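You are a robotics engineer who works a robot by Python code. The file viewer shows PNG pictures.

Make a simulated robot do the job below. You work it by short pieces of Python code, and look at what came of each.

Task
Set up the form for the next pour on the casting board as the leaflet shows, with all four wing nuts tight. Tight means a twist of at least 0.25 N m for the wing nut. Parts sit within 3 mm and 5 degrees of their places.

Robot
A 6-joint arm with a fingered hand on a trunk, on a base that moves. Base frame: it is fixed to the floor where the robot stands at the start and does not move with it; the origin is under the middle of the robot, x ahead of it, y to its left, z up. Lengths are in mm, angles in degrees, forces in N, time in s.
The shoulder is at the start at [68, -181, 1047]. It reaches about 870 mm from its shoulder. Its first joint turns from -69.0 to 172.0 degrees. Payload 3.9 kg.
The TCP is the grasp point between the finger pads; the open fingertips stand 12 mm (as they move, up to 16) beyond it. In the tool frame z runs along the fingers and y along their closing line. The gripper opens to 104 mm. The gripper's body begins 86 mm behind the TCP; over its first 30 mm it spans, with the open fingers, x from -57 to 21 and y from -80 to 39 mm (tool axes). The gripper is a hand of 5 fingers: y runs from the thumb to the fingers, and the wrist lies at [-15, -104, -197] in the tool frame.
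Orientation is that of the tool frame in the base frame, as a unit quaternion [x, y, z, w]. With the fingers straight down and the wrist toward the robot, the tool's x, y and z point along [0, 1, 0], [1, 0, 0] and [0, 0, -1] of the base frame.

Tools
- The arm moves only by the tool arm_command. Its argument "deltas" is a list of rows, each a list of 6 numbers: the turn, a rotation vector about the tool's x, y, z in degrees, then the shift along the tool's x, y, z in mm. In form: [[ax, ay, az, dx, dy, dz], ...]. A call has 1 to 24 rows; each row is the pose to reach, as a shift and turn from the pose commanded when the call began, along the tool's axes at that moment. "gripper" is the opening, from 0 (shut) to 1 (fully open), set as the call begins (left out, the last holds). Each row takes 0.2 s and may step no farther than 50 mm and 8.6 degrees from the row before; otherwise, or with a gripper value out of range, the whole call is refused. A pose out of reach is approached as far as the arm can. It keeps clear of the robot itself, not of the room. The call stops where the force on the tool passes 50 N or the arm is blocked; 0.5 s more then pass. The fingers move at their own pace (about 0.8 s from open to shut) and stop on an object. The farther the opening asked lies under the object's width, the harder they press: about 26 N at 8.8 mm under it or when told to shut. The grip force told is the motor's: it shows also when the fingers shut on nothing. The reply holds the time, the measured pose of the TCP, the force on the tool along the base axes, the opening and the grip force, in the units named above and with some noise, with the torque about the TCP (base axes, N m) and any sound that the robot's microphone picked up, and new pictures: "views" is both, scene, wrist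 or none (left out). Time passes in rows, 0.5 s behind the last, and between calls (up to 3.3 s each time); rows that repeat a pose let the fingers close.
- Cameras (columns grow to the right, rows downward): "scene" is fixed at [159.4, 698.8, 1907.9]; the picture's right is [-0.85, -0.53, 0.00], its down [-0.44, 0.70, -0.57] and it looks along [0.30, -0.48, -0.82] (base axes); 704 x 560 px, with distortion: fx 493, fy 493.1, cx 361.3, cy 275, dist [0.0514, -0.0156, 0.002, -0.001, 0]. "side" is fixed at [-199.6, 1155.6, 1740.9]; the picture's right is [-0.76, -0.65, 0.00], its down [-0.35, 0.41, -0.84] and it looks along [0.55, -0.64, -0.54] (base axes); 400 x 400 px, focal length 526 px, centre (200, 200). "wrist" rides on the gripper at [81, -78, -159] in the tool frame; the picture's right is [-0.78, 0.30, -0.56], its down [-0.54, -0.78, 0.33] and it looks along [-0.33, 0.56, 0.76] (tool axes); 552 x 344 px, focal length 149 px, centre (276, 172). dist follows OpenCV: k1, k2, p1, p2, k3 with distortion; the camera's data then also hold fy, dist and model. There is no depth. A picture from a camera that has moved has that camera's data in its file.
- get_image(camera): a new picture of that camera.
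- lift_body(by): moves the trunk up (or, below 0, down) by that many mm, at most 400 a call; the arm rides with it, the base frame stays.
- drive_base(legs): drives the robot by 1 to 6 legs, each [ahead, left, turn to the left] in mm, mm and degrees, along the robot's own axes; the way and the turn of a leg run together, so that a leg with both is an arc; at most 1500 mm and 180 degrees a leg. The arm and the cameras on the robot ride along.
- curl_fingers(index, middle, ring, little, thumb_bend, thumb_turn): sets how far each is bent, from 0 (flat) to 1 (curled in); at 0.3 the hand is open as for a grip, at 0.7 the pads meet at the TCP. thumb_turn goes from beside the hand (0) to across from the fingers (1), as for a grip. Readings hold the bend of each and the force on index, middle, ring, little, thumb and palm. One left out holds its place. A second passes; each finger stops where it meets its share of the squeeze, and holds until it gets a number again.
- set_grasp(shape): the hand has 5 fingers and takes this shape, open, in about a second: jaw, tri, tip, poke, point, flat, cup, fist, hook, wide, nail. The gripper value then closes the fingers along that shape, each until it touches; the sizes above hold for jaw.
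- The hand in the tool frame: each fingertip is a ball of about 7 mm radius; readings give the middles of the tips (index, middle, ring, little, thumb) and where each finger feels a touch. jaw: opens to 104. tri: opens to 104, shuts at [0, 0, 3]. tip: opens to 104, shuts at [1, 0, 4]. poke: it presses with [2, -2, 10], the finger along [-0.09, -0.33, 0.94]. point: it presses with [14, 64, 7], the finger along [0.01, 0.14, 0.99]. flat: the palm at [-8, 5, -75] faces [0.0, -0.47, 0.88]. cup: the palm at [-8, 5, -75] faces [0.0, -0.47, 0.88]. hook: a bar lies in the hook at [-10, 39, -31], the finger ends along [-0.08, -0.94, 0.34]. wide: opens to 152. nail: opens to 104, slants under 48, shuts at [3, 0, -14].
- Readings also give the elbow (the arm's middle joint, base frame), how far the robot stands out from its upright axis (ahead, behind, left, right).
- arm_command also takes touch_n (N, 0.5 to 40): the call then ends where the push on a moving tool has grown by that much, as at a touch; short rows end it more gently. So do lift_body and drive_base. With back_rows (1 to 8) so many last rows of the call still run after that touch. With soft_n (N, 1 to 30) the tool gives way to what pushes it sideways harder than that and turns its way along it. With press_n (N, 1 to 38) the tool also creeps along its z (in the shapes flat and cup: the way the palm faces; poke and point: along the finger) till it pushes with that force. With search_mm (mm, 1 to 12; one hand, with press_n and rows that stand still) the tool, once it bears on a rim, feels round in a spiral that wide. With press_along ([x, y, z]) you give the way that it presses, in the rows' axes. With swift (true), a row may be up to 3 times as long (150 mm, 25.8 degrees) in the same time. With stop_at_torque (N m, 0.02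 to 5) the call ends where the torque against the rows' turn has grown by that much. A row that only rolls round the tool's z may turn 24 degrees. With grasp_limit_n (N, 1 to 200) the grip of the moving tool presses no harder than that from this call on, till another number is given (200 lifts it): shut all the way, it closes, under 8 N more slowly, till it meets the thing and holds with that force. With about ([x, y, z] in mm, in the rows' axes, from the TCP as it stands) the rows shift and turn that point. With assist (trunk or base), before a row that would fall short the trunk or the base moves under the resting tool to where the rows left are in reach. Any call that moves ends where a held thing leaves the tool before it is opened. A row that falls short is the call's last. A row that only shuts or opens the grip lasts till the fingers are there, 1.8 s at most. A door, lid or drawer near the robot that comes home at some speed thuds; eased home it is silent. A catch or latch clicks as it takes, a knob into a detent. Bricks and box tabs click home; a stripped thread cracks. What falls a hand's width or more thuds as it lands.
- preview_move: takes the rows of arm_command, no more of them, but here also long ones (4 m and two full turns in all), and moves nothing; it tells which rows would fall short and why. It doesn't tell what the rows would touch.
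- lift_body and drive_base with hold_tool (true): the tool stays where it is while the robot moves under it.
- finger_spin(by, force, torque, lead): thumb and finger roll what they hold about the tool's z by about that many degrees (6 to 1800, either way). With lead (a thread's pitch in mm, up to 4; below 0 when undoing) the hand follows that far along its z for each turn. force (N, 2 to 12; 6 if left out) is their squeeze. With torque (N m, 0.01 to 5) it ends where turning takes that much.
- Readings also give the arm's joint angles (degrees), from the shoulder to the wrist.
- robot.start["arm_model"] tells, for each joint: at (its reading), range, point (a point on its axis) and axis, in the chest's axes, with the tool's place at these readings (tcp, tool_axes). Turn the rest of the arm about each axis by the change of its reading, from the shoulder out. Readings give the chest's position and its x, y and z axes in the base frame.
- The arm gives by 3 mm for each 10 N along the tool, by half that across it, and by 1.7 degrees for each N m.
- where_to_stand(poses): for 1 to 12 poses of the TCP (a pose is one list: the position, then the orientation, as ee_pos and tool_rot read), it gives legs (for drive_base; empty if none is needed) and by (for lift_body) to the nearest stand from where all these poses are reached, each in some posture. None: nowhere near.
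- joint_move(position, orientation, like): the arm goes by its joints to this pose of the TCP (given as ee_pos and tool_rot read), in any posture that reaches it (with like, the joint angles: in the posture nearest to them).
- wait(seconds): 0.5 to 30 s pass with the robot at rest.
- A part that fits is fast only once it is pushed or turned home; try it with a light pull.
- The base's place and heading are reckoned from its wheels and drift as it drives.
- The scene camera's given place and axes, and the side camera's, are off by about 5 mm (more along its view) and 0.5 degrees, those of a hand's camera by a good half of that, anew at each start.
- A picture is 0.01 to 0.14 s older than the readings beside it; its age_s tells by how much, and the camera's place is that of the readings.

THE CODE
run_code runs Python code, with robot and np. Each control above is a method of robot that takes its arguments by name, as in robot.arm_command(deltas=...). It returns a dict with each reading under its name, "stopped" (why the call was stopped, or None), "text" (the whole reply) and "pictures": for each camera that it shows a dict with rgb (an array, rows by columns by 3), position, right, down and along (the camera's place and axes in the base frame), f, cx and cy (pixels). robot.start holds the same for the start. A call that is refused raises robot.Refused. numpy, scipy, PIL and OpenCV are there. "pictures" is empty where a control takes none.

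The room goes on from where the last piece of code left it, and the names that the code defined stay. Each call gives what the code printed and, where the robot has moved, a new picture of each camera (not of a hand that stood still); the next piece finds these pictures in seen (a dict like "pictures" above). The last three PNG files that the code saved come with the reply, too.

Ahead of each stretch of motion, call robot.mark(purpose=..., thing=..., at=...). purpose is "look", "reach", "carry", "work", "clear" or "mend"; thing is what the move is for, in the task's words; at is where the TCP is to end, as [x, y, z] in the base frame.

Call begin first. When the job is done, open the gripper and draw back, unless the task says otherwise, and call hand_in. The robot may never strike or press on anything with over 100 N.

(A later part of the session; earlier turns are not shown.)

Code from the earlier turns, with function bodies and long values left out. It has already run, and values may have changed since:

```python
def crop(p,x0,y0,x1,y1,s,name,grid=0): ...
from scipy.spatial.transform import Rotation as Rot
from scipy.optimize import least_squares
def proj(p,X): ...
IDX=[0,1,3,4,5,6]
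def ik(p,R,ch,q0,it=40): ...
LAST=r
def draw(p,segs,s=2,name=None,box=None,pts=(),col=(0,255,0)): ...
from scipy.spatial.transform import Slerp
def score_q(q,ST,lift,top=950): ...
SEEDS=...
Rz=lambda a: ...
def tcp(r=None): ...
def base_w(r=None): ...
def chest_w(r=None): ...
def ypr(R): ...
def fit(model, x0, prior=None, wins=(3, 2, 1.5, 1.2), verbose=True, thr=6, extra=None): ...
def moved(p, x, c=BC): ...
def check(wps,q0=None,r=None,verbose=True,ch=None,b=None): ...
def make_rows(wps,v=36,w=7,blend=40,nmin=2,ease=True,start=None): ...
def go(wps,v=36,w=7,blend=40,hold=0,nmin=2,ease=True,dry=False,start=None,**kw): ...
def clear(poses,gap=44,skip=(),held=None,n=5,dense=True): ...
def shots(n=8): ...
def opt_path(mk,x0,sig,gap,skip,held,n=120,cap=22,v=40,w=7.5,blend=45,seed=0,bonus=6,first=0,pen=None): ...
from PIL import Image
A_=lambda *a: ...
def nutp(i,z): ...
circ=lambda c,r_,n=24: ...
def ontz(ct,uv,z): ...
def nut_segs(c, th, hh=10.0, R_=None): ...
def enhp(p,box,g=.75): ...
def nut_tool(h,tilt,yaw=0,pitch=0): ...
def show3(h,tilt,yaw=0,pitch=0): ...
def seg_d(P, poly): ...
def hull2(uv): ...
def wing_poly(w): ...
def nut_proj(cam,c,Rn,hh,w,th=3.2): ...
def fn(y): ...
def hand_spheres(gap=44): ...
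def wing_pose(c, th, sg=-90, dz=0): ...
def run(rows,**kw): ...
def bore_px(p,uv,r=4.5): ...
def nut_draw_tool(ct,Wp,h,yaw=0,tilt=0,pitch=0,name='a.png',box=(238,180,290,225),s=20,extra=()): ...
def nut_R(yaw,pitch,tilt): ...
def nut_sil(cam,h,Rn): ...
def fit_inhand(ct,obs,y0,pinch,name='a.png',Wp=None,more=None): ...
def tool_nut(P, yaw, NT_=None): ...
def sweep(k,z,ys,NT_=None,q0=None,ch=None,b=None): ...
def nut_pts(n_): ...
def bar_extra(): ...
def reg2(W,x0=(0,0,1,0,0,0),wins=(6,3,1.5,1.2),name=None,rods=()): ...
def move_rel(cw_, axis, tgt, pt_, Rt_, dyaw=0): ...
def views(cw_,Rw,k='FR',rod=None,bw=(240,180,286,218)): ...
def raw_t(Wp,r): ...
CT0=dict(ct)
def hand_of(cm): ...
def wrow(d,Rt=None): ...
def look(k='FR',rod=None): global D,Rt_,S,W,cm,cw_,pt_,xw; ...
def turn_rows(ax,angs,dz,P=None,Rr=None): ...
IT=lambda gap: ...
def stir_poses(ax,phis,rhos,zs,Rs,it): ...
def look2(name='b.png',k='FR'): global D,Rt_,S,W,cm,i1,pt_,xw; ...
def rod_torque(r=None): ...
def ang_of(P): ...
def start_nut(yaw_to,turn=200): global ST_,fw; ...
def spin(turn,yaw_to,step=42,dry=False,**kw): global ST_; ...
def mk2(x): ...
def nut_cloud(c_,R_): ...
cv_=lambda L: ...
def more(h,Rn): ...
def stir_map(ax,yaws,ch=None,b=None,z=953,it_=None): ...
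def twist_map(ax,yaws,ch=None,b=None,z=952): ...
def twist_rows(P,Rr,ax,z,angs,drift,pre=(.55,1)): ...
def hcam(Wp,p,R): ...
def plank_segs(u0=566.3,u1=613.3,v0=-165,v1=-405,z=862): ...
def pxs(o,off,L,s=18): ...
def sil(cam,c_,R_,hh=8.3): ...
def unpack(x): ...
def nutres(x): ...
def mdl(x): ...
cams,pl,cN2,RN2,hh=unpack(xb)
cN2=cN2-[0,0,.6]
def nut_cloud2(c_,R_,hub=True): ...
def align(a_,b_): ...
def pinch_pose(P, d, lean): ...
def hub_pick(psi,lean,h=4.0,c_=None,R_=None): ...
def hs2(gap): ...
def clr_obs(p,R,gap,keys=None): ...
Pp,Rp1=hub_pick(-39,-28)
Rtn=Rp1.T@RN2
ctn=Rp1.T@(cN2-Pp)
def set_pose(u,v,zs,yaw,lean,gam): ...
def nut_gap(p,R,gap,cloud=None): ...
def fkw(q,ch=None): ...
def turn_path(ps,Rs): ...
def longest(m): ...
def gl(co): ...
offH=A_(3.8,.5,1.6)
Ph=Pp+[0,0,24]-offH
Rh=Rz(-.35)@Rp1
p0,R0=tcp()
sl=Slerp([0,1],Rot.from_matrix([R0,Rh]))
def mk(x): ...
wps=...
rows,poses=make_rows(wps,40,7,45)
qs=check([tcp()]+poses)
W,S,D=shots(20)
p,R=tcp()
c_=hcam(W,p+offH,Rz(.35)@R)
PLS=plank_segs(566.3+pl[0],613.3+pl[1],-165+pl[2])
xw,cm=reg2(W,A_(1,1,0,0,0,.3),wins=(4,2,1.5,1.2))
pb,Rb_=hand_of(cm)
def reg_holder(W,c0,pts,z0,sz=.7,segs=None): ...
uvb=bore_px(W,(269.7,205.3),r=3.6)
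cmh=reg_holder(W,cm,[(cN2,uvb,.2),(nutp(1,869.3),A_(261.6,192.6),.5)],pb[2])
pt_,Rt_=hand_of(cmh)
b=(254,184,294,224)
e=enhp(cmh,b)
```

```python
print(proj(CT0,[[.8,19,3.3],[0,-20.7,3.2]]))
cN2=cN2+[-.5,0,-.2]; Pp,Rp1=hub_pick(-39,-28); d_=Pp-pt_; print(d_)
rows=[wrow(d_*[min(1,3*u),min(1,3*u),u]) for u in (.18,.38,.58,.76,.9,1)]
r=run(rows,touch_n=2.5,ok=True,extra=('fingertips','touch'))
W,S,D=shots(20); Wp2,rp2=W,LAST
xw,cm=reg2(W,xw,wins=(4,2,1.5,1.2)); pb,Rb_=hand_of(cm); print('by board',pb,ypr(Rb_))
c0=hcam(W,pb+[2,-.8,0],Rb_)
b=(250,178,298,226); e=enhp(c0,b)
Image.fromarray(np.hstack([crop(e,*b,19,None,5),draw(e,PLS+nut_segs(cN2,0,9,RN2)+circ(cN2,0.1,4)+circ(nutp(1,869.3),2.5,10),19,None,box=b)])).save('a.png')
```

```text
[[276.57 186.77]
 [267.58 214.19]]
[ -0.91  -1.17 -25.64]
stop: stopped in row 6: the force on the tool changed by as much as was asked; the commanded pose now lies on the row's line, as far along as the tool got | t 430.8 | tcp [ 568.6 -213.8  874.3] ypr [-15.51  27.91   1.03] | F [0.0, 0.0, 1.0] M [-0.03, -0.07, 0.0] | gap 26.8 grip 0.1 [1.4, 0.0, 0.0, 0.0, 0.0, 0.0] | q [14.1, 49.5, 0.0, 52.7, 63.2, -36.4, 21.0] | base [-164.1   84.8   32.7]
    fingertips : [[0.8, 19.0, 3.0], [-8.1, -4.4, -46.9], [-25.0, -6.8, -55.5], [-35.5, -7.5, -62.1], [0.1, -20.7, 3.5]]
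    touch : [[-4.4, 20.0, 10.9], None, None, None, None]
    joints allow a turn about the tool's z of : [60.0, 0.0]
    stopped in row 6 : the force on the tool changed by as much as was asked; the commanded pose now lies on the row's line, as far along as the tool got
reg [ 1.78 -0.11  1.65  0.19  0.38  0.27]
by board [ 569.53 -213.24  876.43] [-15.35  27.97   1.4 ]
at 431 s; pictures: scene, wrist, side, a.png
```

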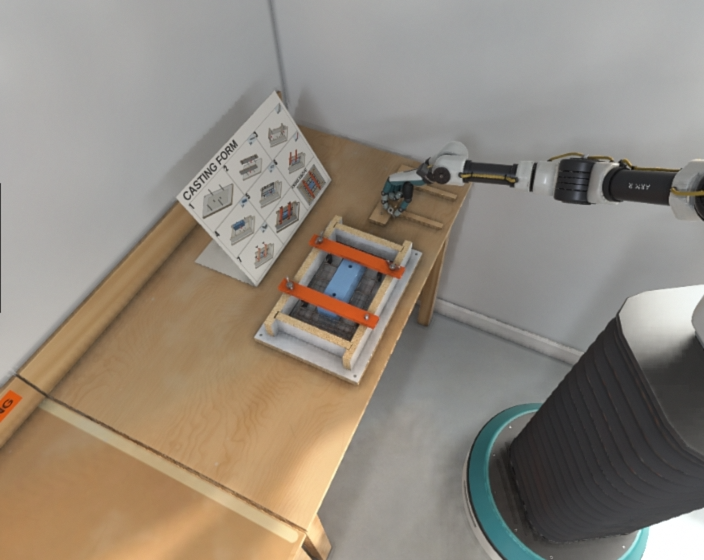

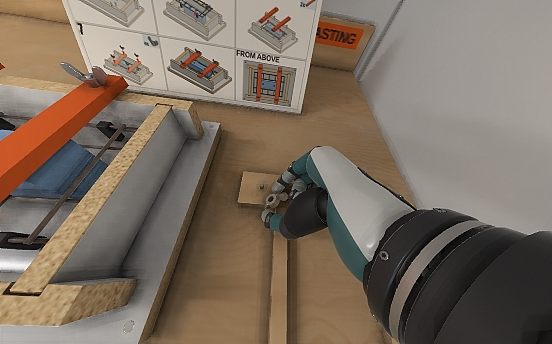

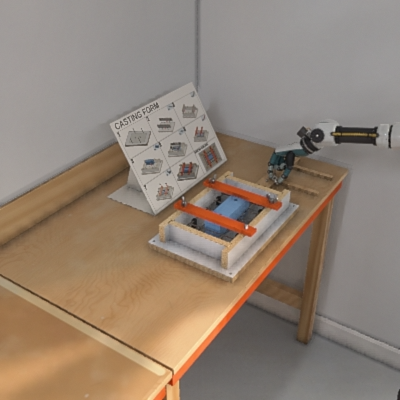

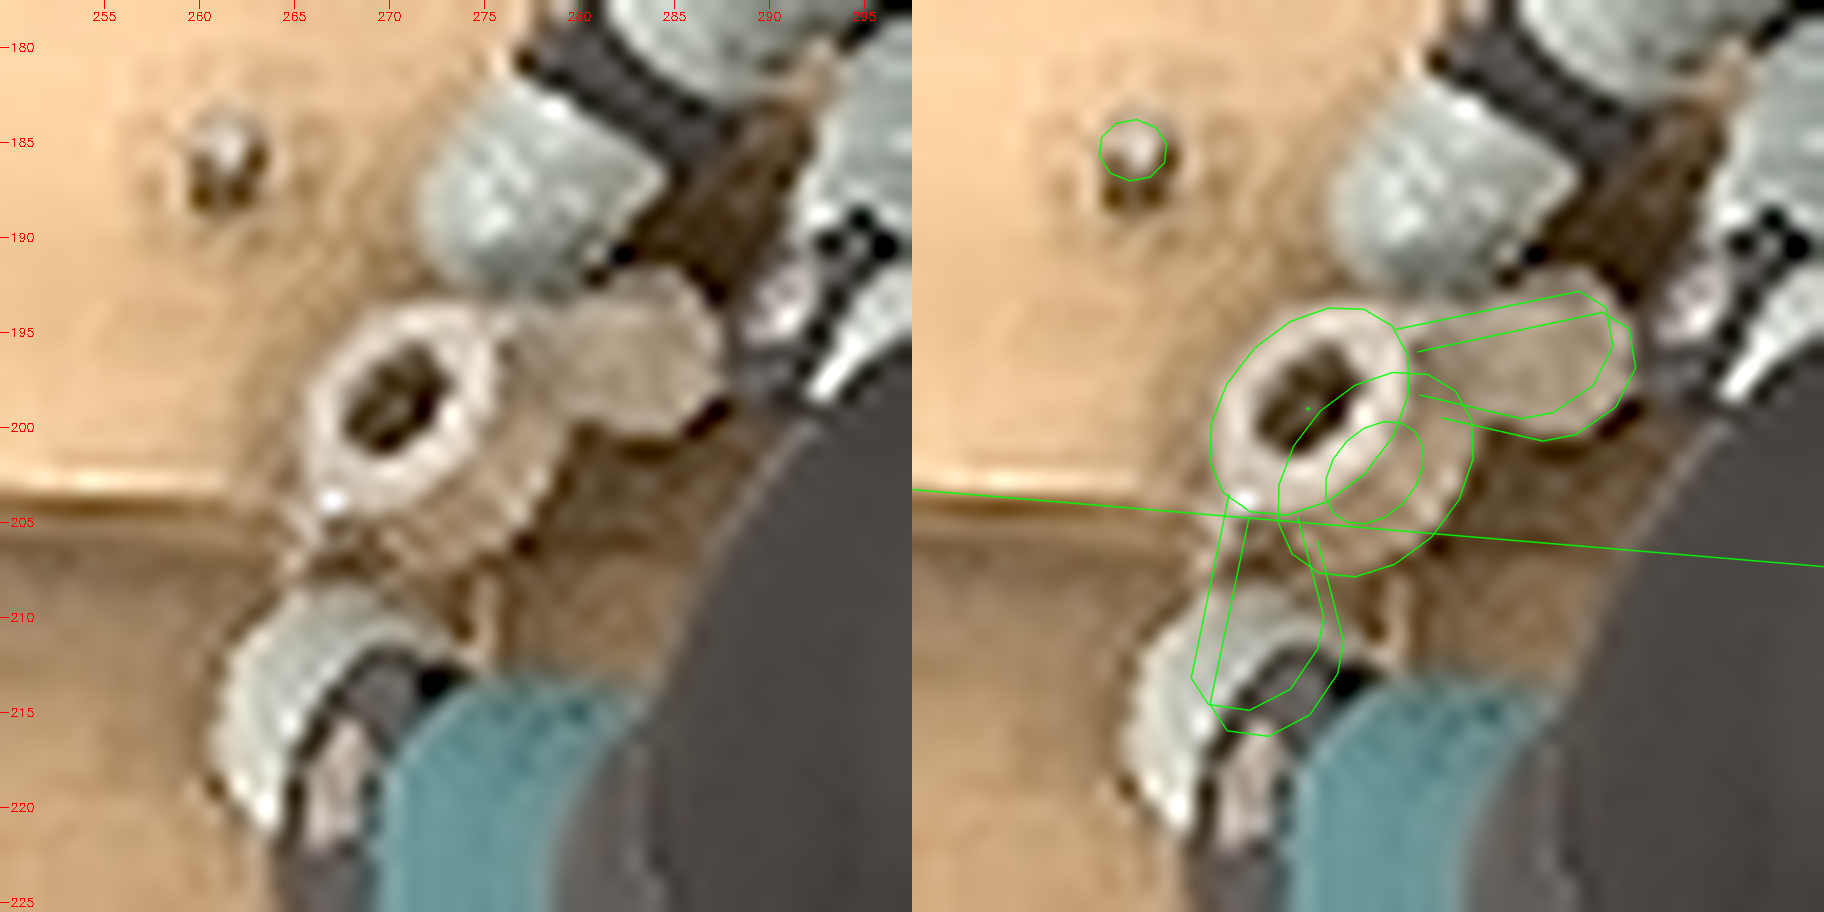

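```python
Rt_=Rb_
r=run([wrow([0,.2,.9])]*7,gripper=0,grasp_limit_n=5,extra=('fingertips','touch','mean force'))
W,S,D=shots(20); Wp3,rp3=W,LAST
xw,cm=reg2(W,xw,wins=(4,2,1.5,1.2)); pb,Rb_=hand_of(cm); print('by board',pb,ypr(Rb_))
c0=hcam(W,pb+[2,-.8,0],Rb_)
b=(250,178,298,226); e=enhp(c0,b)
Image.fromarray(np.hstack([crop(e,*b,19,None,5),draw(e,PLS+nut_segs(cN2,0,9,RN2)+circ(cN2,0.1,4)+circ(nutp(1,869.3),2.5,10),19,None,box=b)])).save('a.png')
```

```text
stop: None | t 432.9 | tcp [ 567.6 -213.3  875.4] ypr [-15.56  27.89   1.21] | F [0.6, -0.5, 0.7] M [0.0, 0.0, 0.01] | gap 12.4 grip 5.2 [4.4, 0.0, 0.0, 0.0, 4.4, 0.1] | q [13.6, 49.7, 0.0, 53.4, 63.2, -36.4, 21.6] | base [-164.1   84.8   32.7]
    mean force : [-0.49, -0.34, 0.22]
    fingertips : [[1.2, 11.4, 4.0], [-8.3, -2.4, -56.3], [-24.5, -5.3, -62.8], [-35.8, -6.9, -69.6], [0.1, -14.8, 3.5]]
    touch : [[1.0, 8.2, 4.5], None, None, None, [1.3, -9.3, 2.3]]
    joints allow a turn about the tool's z of : [60.0, 0.0]
reg [ 0.69 -0.2   1.2   0.21  0.31  0.29]
by board [ 568.58 -213.33  877.09] [-15.38  27.93   1.48]
at 433 s; pictures: scene, wrist, side, a.png
```

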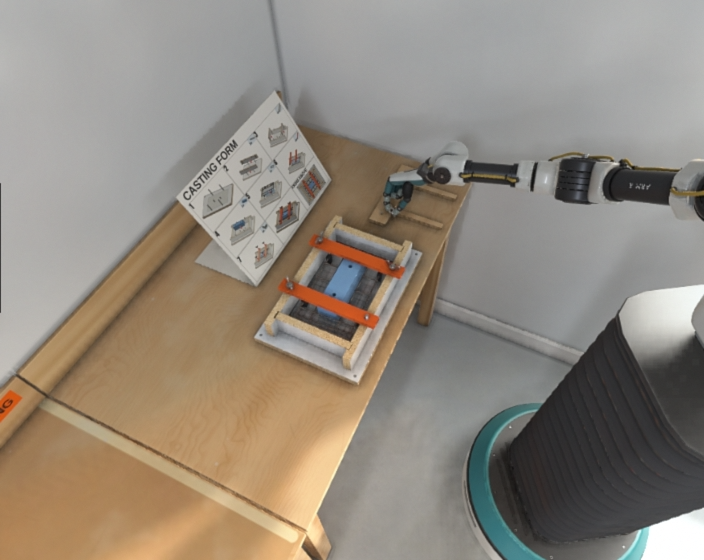

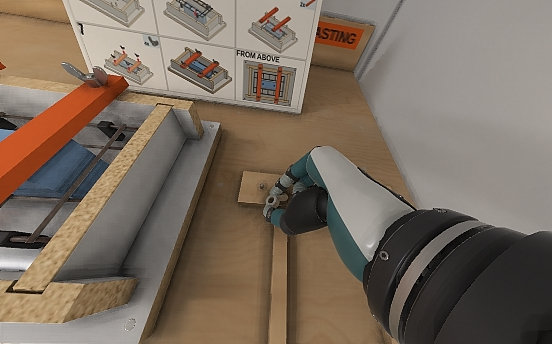

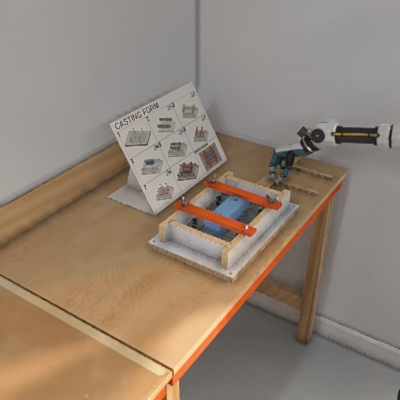

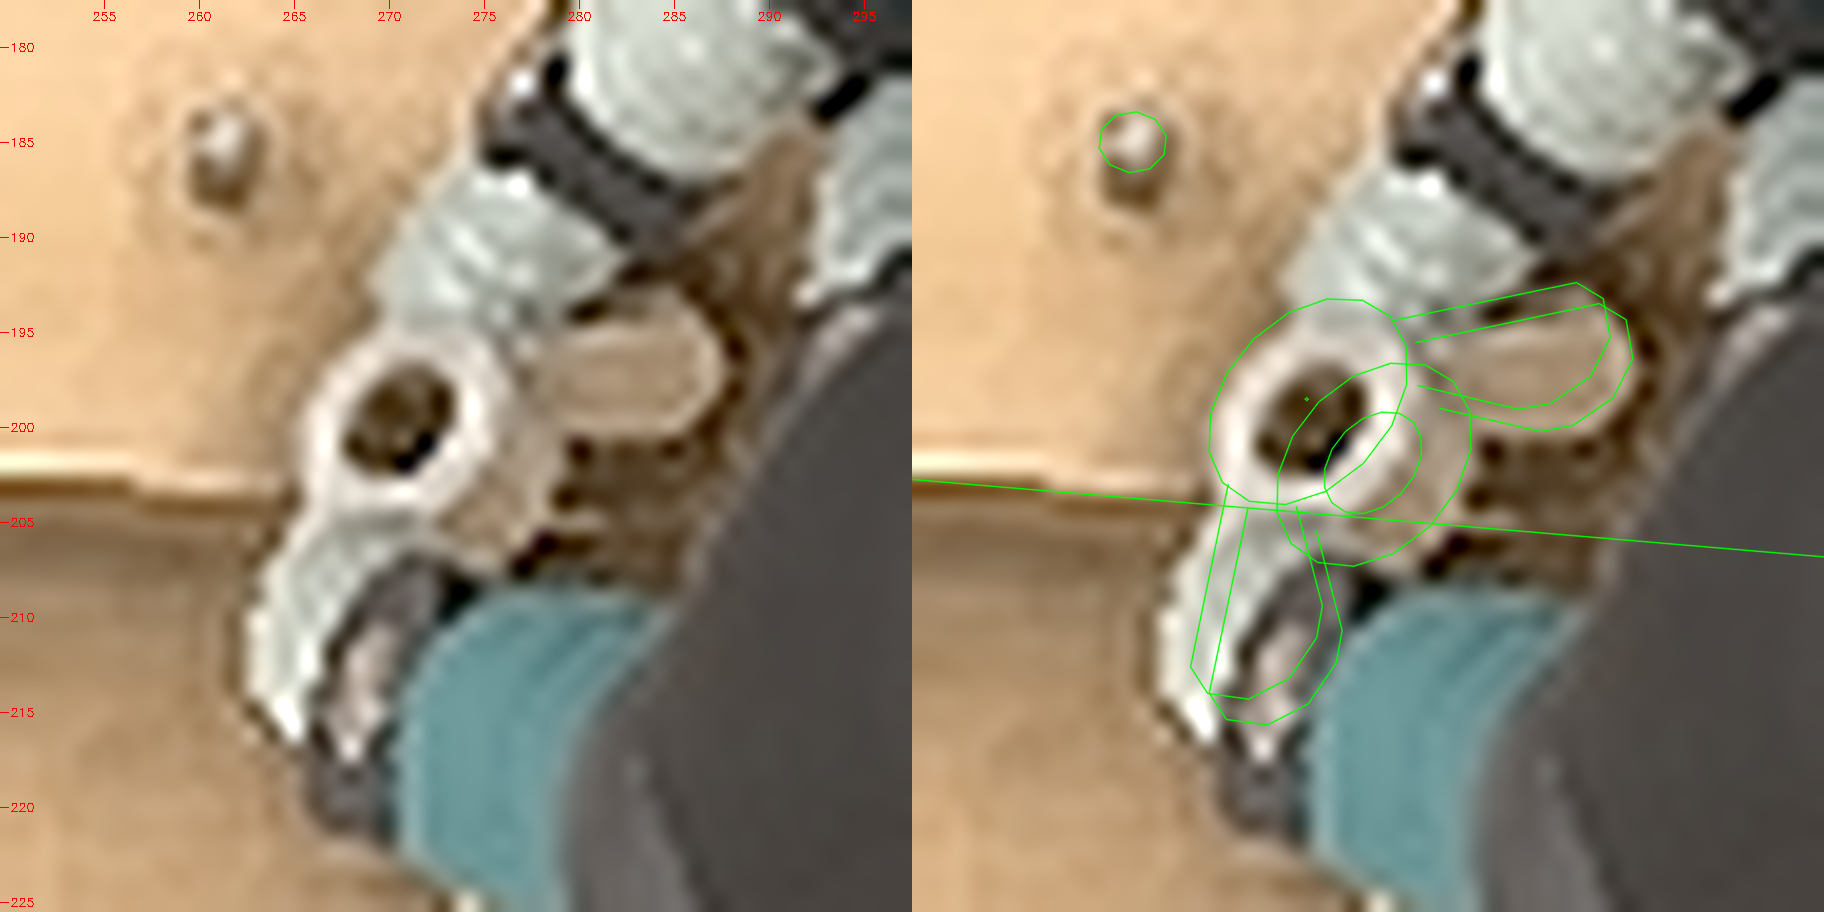

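```python
Rt_=Rb_
r=run([wrow([0,0,z]) for z in (2,6,12,18,22)],extra=('fingertips','touch'))
W,S,D=shots(20); Wp4,rp4=W,LAST
c_=dict(CT0); c_['rgb']=W['rgb']; c_['f32']=W['f32']
b=(250,178,298,226); e=enhp(c_,b)
Image.fromarray(np.hstack([crop(e,*b,19,None,5),draw(e,nut_segs(ctn+[0,-1.6,0],0,9,Rtn),19,None,box=b)])).save('a.png')
```

```text
stop: None | t 434.3 | tcp [ 567.5 -213.2  896.4] ypr [-15.63  27.72   1.22] | F [-0.3, 0.6, 0.0] M [-0.01, 0.0, -0.01] | gap 12.4 grip 4.9 [4.4, 0.0, 0.0, 0.0, 4.4, 0.0] | q [10.1, 52.3, 0.0, 59.2, 61.9, -37.4, 27.8] | base [-164.1   84.8   32.7]
    fingertips : [[1.2, 11.4, 4.0], [-8.3, -2.4, -56.3], [-24.5, -5.3, -62.8], [-35.8, -6.9, -69.6], [0.1, -14.8, 3.5]]
    touch : [[1.7, 8.4, 4.0], None, None, None, [0.8, -9.0, 1.9]]
    joints allow a turn about the tool's z of : [70.0, -10.0]
at 434 s; pictures: scene, wrist, side, a.png
```

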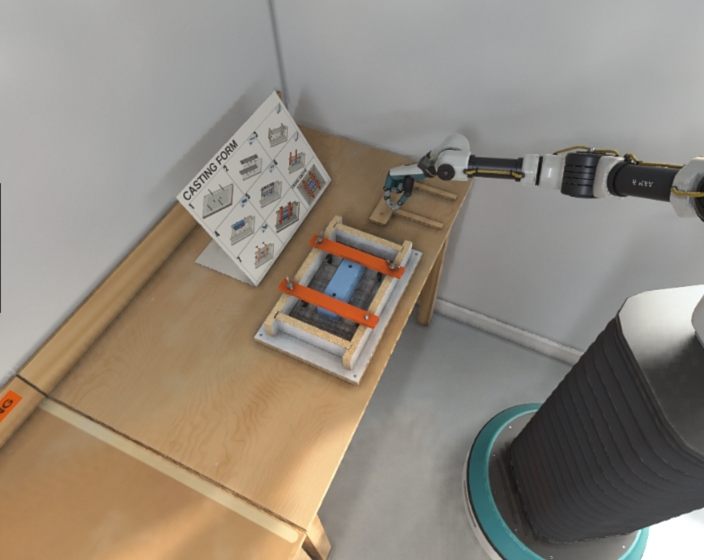

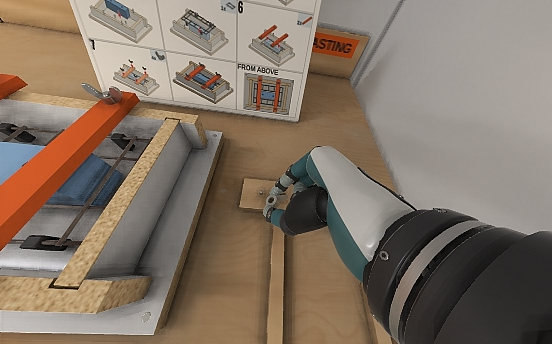

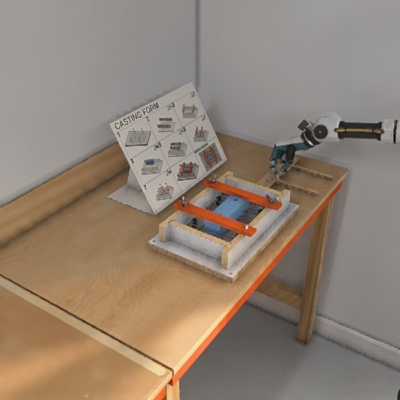

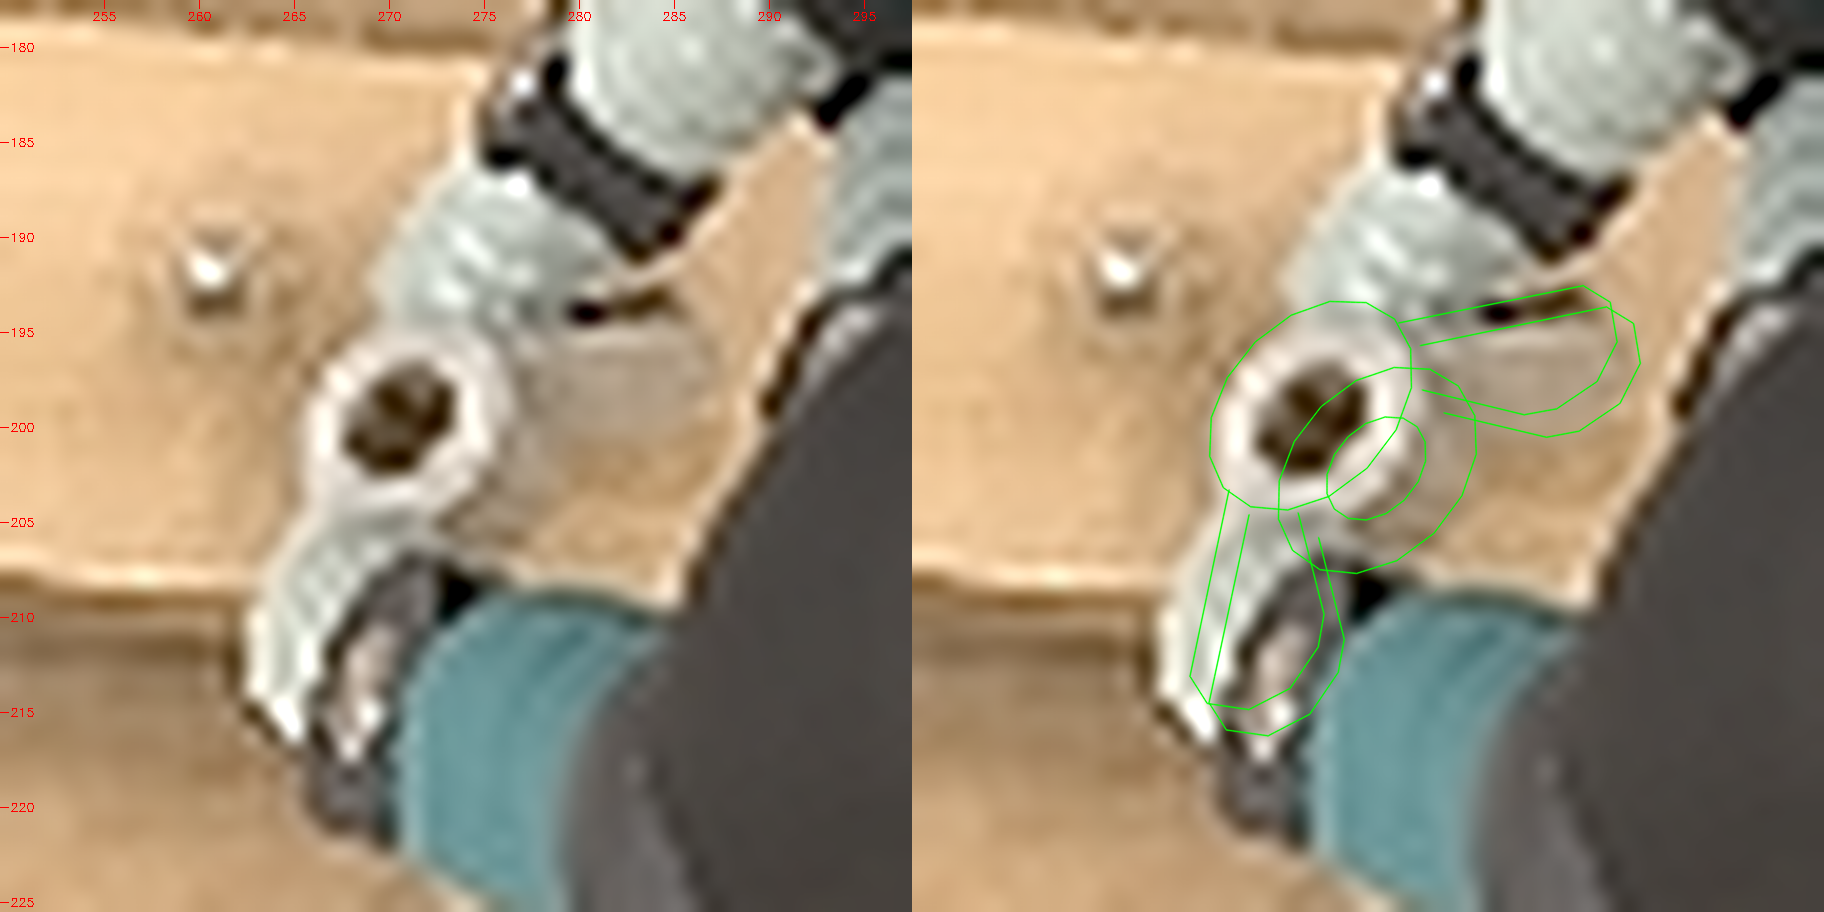

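```python
o_=dict(bot=pxs((250,178),(0,0),[(300,450),(315,385),(370,335),(480,335),(500,400),(470,475),(410,512),(320,510)],19),
        bore=pxs((250,178),(0,0),[(343,440),(365,385),(420,360),(457,400),(440,450),(385,477)],19),
        A=pxs((250,178),(0,0),[(690,305),(718,360),(690,415),(630,438),(570,438),(660,288)],19),
        hub=pxs((250,178),(0,0),[(565,460),(545,520),(505,562)],19))
def f(x):
    R_=Rot.from_rotvec(np.radians(x[3:])).as_matrix()@Rtn; m=sil(CT0,ctn+x[:3],R_,9); pc=R_.T@(A_(.9,-1.2,3.5)-ctn-x[:3])
    return np.concatenate([seg_d(v,m[k])/.45 for k,v in o_.items()]+[pc[:2]/1.,[(pc[2]-4)/1.2],x[3:]/8])
so=least_squares(f,A_(0,-2,0,0,0,0)); x=so.x; print(x.round(1)); Rtn2=Rot.from_rotvec(np.radians(x[3:])).as_matrix()@Rtn; ctn2=ctn+x[:3]; print(ctn2,Rtn2,'pinch',Rtn2.T@(A_(.9,-1.2,3.5)-ctn2))
draw(e,nut_segs(ctn2,0,9,Rtn2),19,'a.png',box=b)
HN=nut_cloud2(ctn2,Rtn2)
for lean in (64,67,70):
  for gam in (-2,2):
    ps,Rs=set_pose(478,-303,850,27,lean,gam); ax_=Rs@Rtn2[:,2]; print(lean,gam,'tilt',np.degrees(np.arccos(ax_[2])).round(0),ax_.round(2),ps.round(1),clr_obs(ps,Rs,13)[:3])
```

```text
[-0.5 -2.4  0.1  0.6  2.3 -2.3]
[ 3.59 -2.44  2.06] [[-0.22 -0.39 -0.9 ]
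 [ 0.83 -0.56  0.04]
 [-0.52 -0.73  0.44]] pinch [ 0.86 -0.71  3.1 ]
64 -2 tilt 52.0 [ 0.37 -0.7   0.61] [ 476.4 -300.5  860.6] [('table', (1.1, [0, -14, 3])), ('strip1', (13.7, [6, 34, -52])), ('strip2', (26.5, [0, -14, 3]))]
64 2 tilt 52.0 [ 0.41 -0.68  0.61] [ 476.5 -300.4  860.5] [('table', (1.8, [0, 14, 4])), ('strip1', (11.2, [6, 34, -52])), ('strip2', (26.6, [0, -14, 3]))]
67 -2 tilt 49.0 [ 0.35 -0.67  0.66] [ 476.4 -300.4  860.3] [('table', (1.0, [0, -14, 3])), ('strip1', (10.7, [6, 34, -52])), ('strip2', (26.5, [0, -14, 3]))]
67 2 tilt 49.0 [ 0.39 -0.65  0.65] [ 476.5 -300.3  860.2] [('table', (1.6, [0, 14, 4])), ('strip1', (8.2, [6, 34, -52])), ('strip2', (26.5, [0, -14, 3]))]
70 -2 tilt 46.0 [ 0.34 -0.64  0.69] [ 476.3 -300.3  860. ] [('table', (0.8, [0, -14, 3])), ('strip1', (7.0, [6, 22, -76])), ('strip2', (26.5, [0, -14, 3]))]
70 2 tilt 46.0 [ 0.38 -0.61  0.69] [ 476.4 -300.2  859.9] [('table', (1.5, [0, 14, 4])), ('strip1', (5.1, [6, 34, -52])), ('strip2', (26.5, [0, -14, 3]))]
at 434 s; pictures: a.png
```

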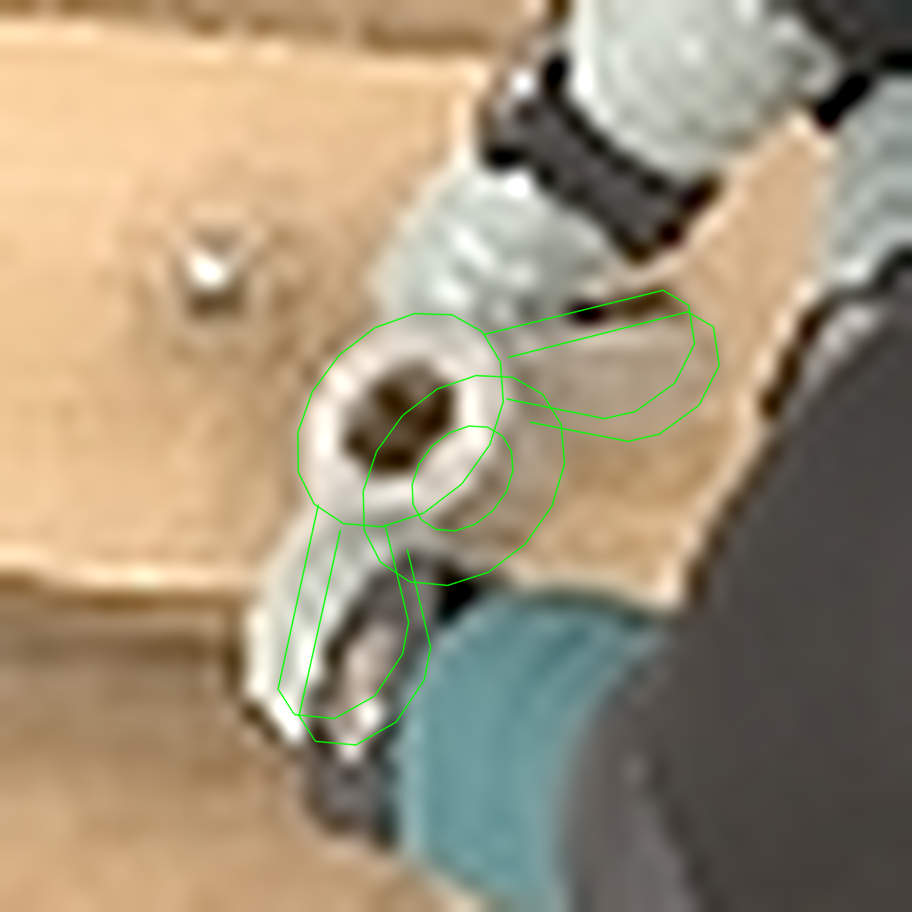

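```python
TIPI=A_(1.2,11.4,4.0); TIPT=A_(.1,-14.8,3.5); PC=(TIPI+TIPT)/2; dT=(TIPI-TIPT)/np.linalg.norm(TIPI-TIPT)
dv=lambda yaw: A_(np.cos(np.radians(yaw)),np.sin(np.radians(yaw)),0)
def inhand(a_,c_=None,R_=None):
    c_=ctn2 if c_ is None else c_; R_=Rtn2 if R_ is None else R_
    Q=Rot.from_rotvec(-np.radians(a_)*dT).as_matrix(); return PC+Q@(c_-PC),Q@R_
for lean in (5,15,25):
    p,R=pinch_pose(A_(0,0,0),dv(0),lean); line=[]
    for a_ in range(0,46,5):
        c_,R_=inhand(a_); X=p+nut_cloud2(c_,R_)@R.T; i=X[:,2].argmin(); line.append((a_,round(np.degrees(np.arccos((R@R_)[2,2]))),X[i].round(1).tolist()))
    print(lean); [print('   ',l) for l in line]
for a_ in (0,15,30,45):
    c_,R_=inhand(a_); C,rad=hs2(12.2); C=C+[.4,-1.5,0]; dd=np.linalg.norm(C[:,None]-nut_cloud2(c_,R_,False)[None],axis=2)-rad[:,None]; m=dd.min(1); print(a_,[(round(m[i],1),C[i].round().tolist()) for i in np.argsort(m)[:4]])
ch=chest_w(); bs=base_w()
for yaw in (-10,0,10,20,27):
    p,R=pinch_pose(A_(485,-300,872),dv(yaw),12); q,e=ik(p,R,ch,SEEDS[0]); print(yaw,q[IDX].round(0),round(e,1),score_q(q[None],bs[None],280)[0].round(0),clr_obs(p-[0,0,11],R,13)[:3])
```

```text
5
    (0, 111, [-14.6, -10.5, -17.1])
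    (5, 106, [-14.6, -12.0, -16.2])
    (10, 101, [-15.9, -9.6, -15.2])
    (15, 96, [-15.9, -10.9, -14.3])
    (20, 91, [-15.9, -12.1, -13.3])
    (25, 86, [-15.9, -13.2, -12.2])
    (30, 81, [-15.3, -10.7, -11.2])
    (35, 76, [-15.3, -11.6, -10.2])
    (40, 71, [-15.3, -12.4, -9.1])
    (45, 66, [-0.3, -0.0, -8.5])
15
    (0, 101, [-15.9, -9.6, -15.2])
    (5, 96, [-15.9, -10.9, -14.3])
    (10, 91, [-15.9, -12.1, -13.3])
    (15, 86, [-15.9, -13.2, -12.2])
    (20, 81, [-15.3, -10.7, -11.2])
    (25, 76, [-15.3, -11.6, -10.2])
    (30, 71, [-15.3, -12.4, -9.1])
    (35, 66, [-0.3, -0.0, -8.5])
    (40, 61, [-0.3, -0.8, -8.5])
    (45, 56, [-0.3, -1.5, -8.4])
25
    (0, 91, [-15.9, -12.1, -13.3])
    (5, 86, [-15.9, -13.2, -12.2])
    (10, 81, [-15.3, -10.7, -11.2])
    (15, 76, [-15.3, -11.6, -10.2])
    (20, 71, [-15.3, -12.4, -9.1])
    (25, 66, [-0.3, -0.0, -8.5])
    (30, 61, [-0.3, -0.8, -8.5])
    (35, 56, [-0.3, -1.5, -8.4])
    (40, 51, [-0.3, -2.2, -8.2])
    (45, 46, [-0.3, -2.9, -8.0])
0 [(np.float64(-0.8), [0.0, -15.0, 3.0]), (np.float64(-0.4), [1.0, 12.0, 4.0]), (np.float64(3.0), [2.0, 19.0, -5.0]), (np.float64(9.6), [0.0, -22.0, -8.0])]
15 [(np.float64(-0.7), [0.0, -15.0, 3.0]), (np.float64(-0.4), [1.0, 12.0, 4.0]), (np.float64(1.8), [2.0, 19.0, -5.0]), (np.float64(7.9), [-10.0, 20.0, -23.0])]
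30 [(np.float64(-0.7), [0.0, -15.0, 3.0]), (np.float64(-0.3), [1.0, 12.0, 4.0]), (np.float64(0.3), [2.0, 19.0, -5.0]), (np.float64(4.9), [-10.0, 20.0, -23.0])]
45 [(np.float64(-1.1), [2.0, 19.0, -5.0]), (np.float64(-0.7), [0.0, -15.0, 3.0]), (np.float64(-0.2), [1.0, 12.0, 4.0]), (np.float64(2.4), [-10.0, 11.0, -25.0])]
-10 [ -9.  53.  75.  18. -50.  48.] 0.0 [57. 99. 37. 42.] [('table', (4.4, [0, 14, 4])), ('strip2', (30.7, [-26, 30, -24])), ('plank', (43.4, [5, 34, -23]))]
0 [-13.  56.  76.  24. -42.  40.] 0.0 [ 53. 105.  37.  34.] [('table', (4.4, [0, 14, 4])), ('strip2', (32.9, [-26, 30, -24])), ('plank', (44.3, [5, 34, -23]))]
10 [-16.  59.  76.  32. -34.  29.] 0.0 [ 50. 110.  38.  26.] [('table', (4.4, [0, 14, 4])), ('strip2', (34.0, [0, -14, 3])), ('plank', (46.0, [5, 34, -23]))]
20 [-18.  62.  76.  45. -29.  13.] 0.0 [ 48. 114.  38.  21.] [('table', (4.4, [0, 14, 4])), ('strip2', (31.9, [0, -14, 3])), ('strip1', (43.7, [5, 34, -23]))]
27 [-18.  64.  75.  58. -26.  -2.] 0.0 [ 48. 116.  37.  18.] [('table', (4.4, [0, 14, 4])), ('strip2', (30.3, [0, -21, -8])), ('strip1', (40.8, [5, 34, -23]))]
at 434 s; pictures: none, as the robot has not moved
```

```python
offH=pb-tcp(rp3)[0]; print(offH)
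offH=A_(1.5,0,1.8); p0,R0=tcp()
P1,R1=pinch_pose(A_(488,-300,850+23),dv(8),8); P1=P1-offH
Rm=Slerp([0,1],Rot.from_matrix([R0,R1]))(.55).as_matrix()
wps=[(A_(525,-258,898),Rm),(P1+[4,4,8],R1),(P1,R1)]
rows,poses=make_rows(wps,22,6,30); clear([(p+offH,R) for p,R in [tcp()]+poses],13,(),HN[::5],n=4)
go(wps,v=22,w=6,blend=30)
W,S,D=shots(20); Wp5,rp5=W,LAST
xw,cm=reg2(W,xw,wins=(4,2,1.5,1.2),name='b.png'); pt_,Rt_=hand_of(cm); print('by board',pt_,ypr(Rt_),'pinch',pt_+Rt_@PC)
c_=dict(CT0); c_['rgb']=W['rgb']; c_['f32']=W['f32']
b=(250,178,298,226); e=enhp(c_,b)
Image.fromarray(np.hstack([crop(e,*b,19,None,5),draw(e,nut_segs(ctn2,0,9,Rtn2),19,None,box=b)])).save('a.png')
```

```text
[ 0.95 -0.04  1.69]
  clear: [('table', 7, 'held'), ('strip1', 17, 'held'), ('plank', 18, 'held'), ('peg1', 23, [0, 14, 4])]
  check: joint margin 42, self 196 mm, room 69 mm, |q6| 34 end q [-15.  60.  75.  38. -34.  28.]
stop: None | t 436.5 | tcp [ 488.1 -299.9  876.4] ypr [ 5.37 -7.41 -1.4 ] | F [-0.3, 1.0, 0.0] M [-0.01, 0.02, -0.03] | gap 12.2 grip 4.9 [4.8, 0.1, 0.0, 0.0, 4.7, 0.0] | q [-17.4, 61.3, 0.0, 76.3, 37.7, -32.9, 30.8] | base [-164.1   84.8   32.7]
    touch : [[0.8, 7.7, 4.1], None, None, None, [0.6, -8.7, 2.6]]
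    joints allow a turn about the tool's z of : [110.0, -10.0]
reg [ 1.48  1.8   0.5   0.04 -0.06  0.09]
by board [ 488.84 -297.62  876.25] [ 5.55 -7.5  -1.62] pinch [ 487.24 -297.62  872.4 ]
at 437 s; pictures: scene, wrist, side, b.png, a.png
```

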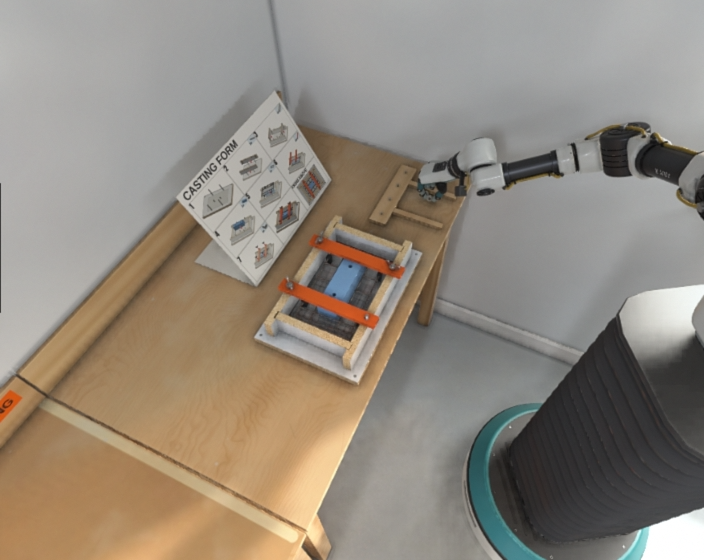

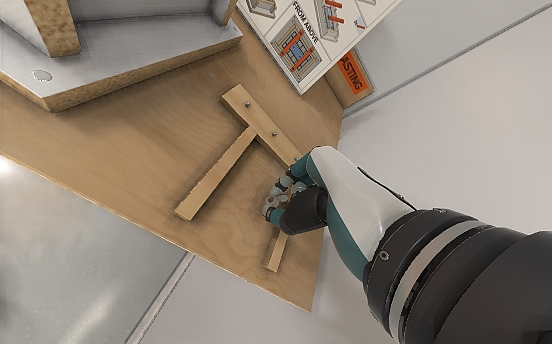

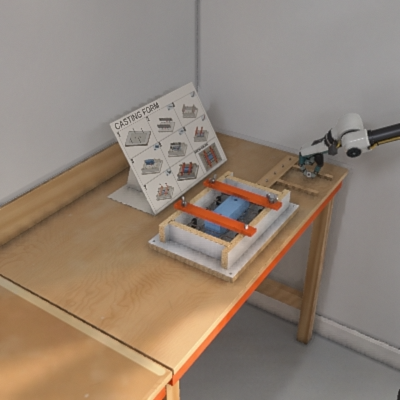

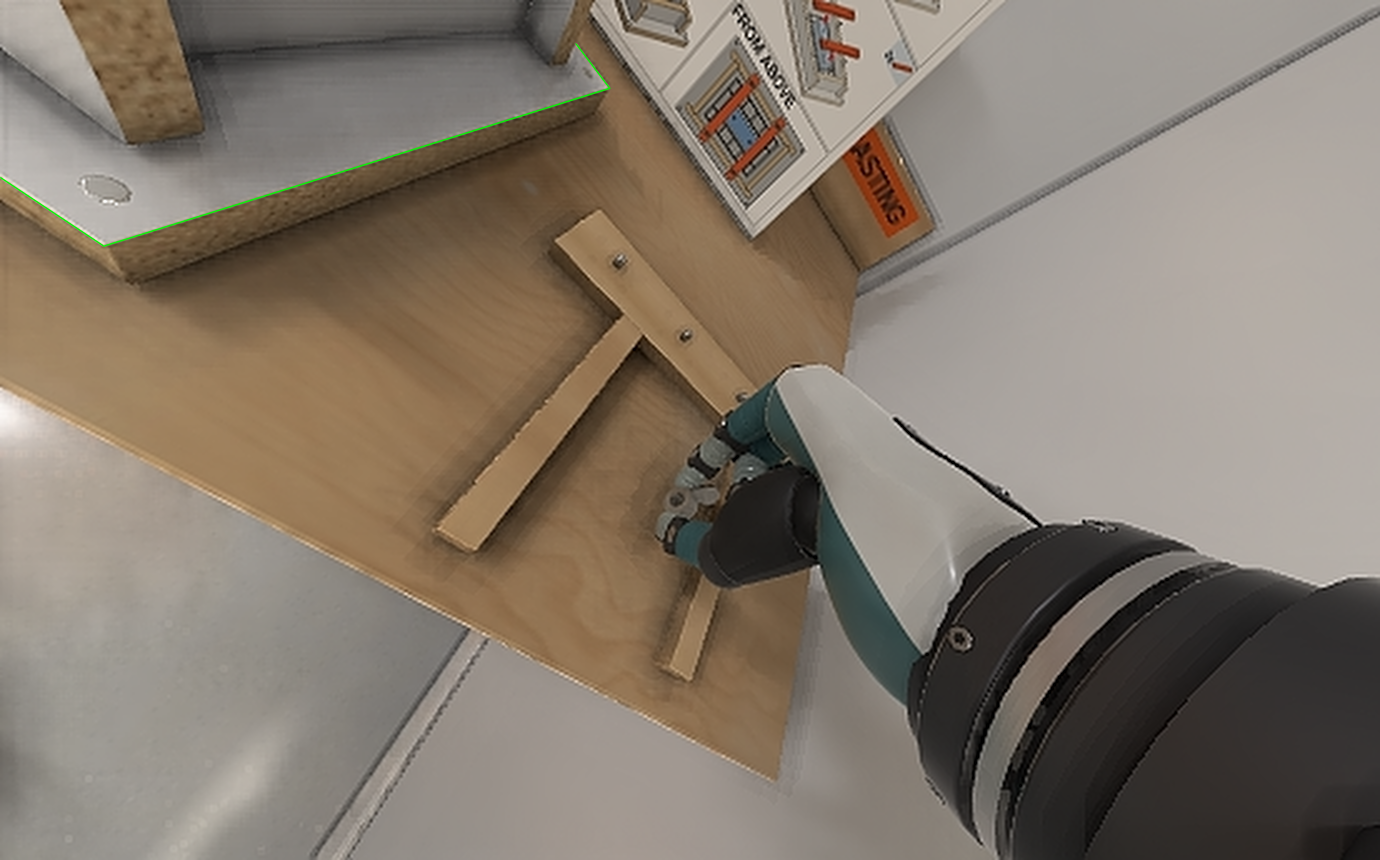

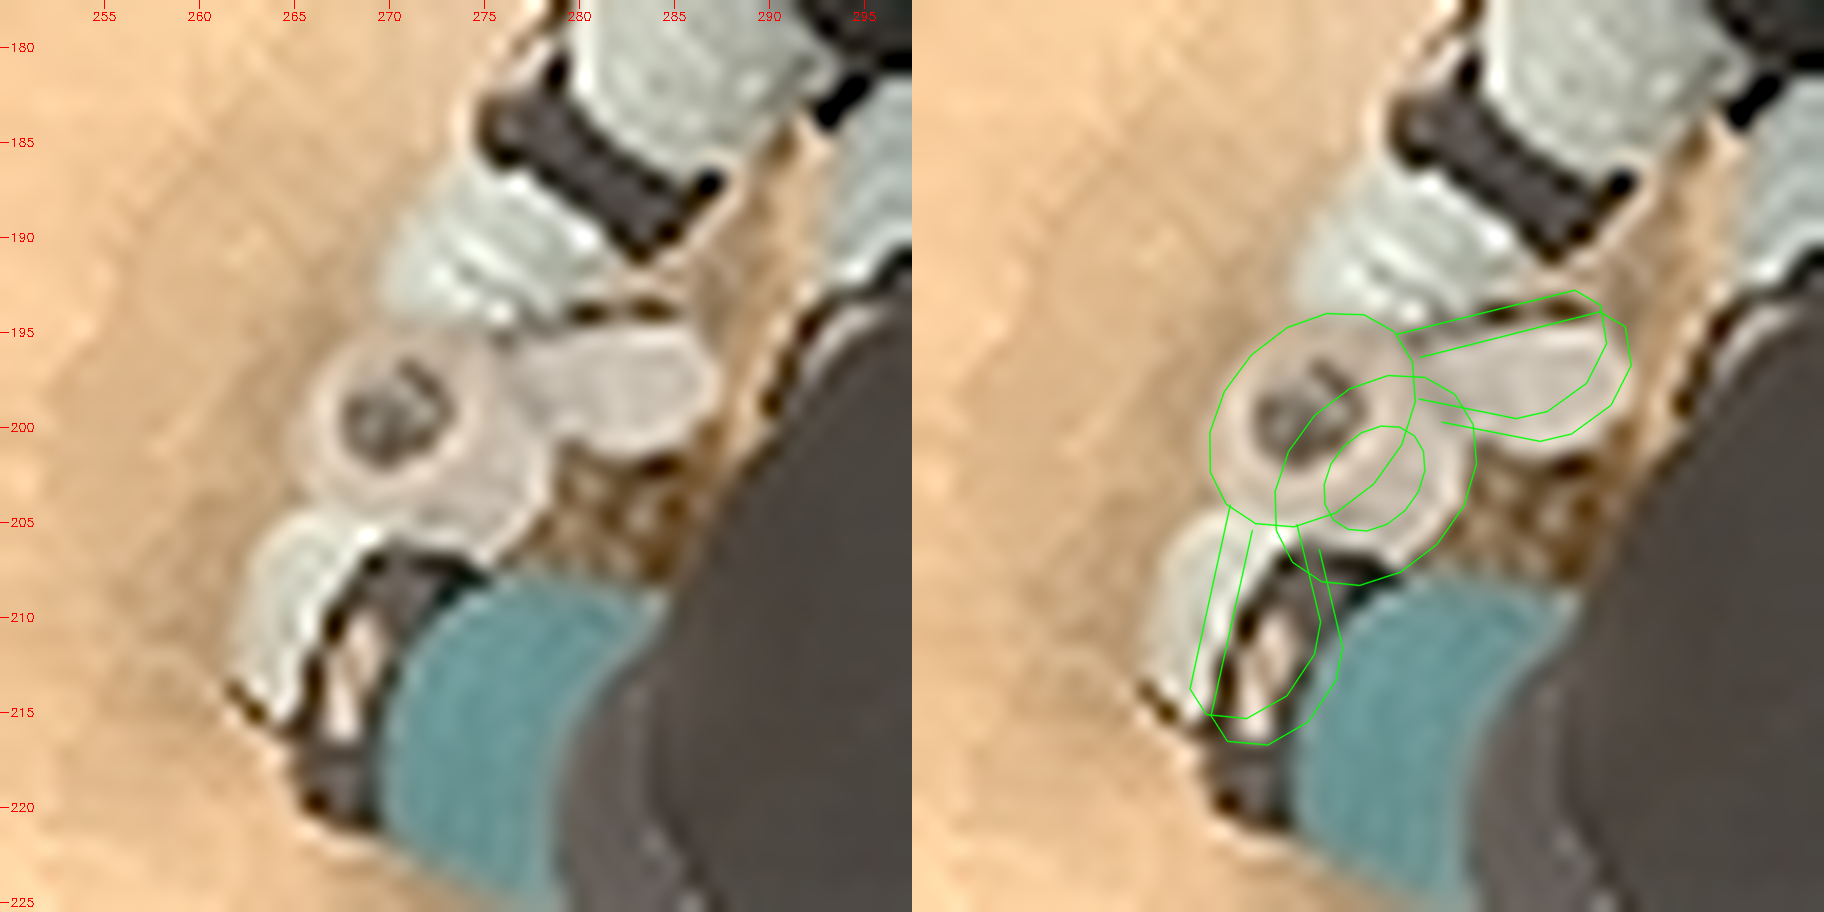

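```python
xh=Rt_[:,0]*[1,1,0]; xh/=np.linalg.norm(xh)
rows=[wrow(xh*dx+[0,0,-z]) for dx,z in ((0,2.5),(.3,5),(1,6.5),(1.9,7.8),(2.8,9),(3.6,10),(4.2,10.7))]
r=run(rows+[rows[-1]]*3,touch_n=4,ok=True,extra=('fingertips','touch','mean force'))
W,S,D=shots(20); Wp6,rp6=W,LAST
xw,cm=reg2(W,xw,wins=(4,2,1.5,1.2)); pt_,Rt_=hand_of(cm); print('by board',pt_,ypr(Rt_),'pinch',pt_+Rt_@PC)
c_=dict(CT0); c_['rgb']=W['rgb']; c_['f32']=W['f32']
b=(250,178,298,226); e=enhp(c_,b); c2,R2=inhand(22)
Image.fromarray(np.hstack([crop(e,*b,19,None,5),draw(e,nut_segs(c2,0,9,R2),19,None,box=b)])).save('a.png')
```

```text
stop: None | t 438.7 | tcp [ 487.2 -295.1  865.3] ypr [ 5.35 -7.93 -1.67] | F [0.1, 0.5, 3.2] M [-0.01, 0.01, 0.03] | gap 12.2 grip 4.9 [6.0, 0.0, 0.0, 0.1, 5.8, 0.0] | q [-15.2, 58.6, 0.0, 75.1, 35.6, -33.6, 29.2] | base [-164.1   84.8   32.7]
    mean force : [0.62, 0.81, 2.74]
    fingertips : [[1.1, 12.8, 3.4], [-8.3, -2.4, -56.3], [-24.5, -5.3, -62.8], [-35.8, -6.9, -69.6], [1.6, -12.3, 3.1]]
    touch : [[0.3, 9.1, 2.0], None, None, None, [-0.1, -9.1, 3.6]]
    joints allow a turn about the tool's z of : [110.0, -10.0]
reg [ 2.04  3.06  0.88  0.06 -0.07  0.09]
by board [ 488.04 -293.    866.4 ] [ 5.58 -7.92 -1.77] pinch [ 486.45 -293.03  862.55]
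at 439 s; pictures: scene, wrist, side, a.png
```

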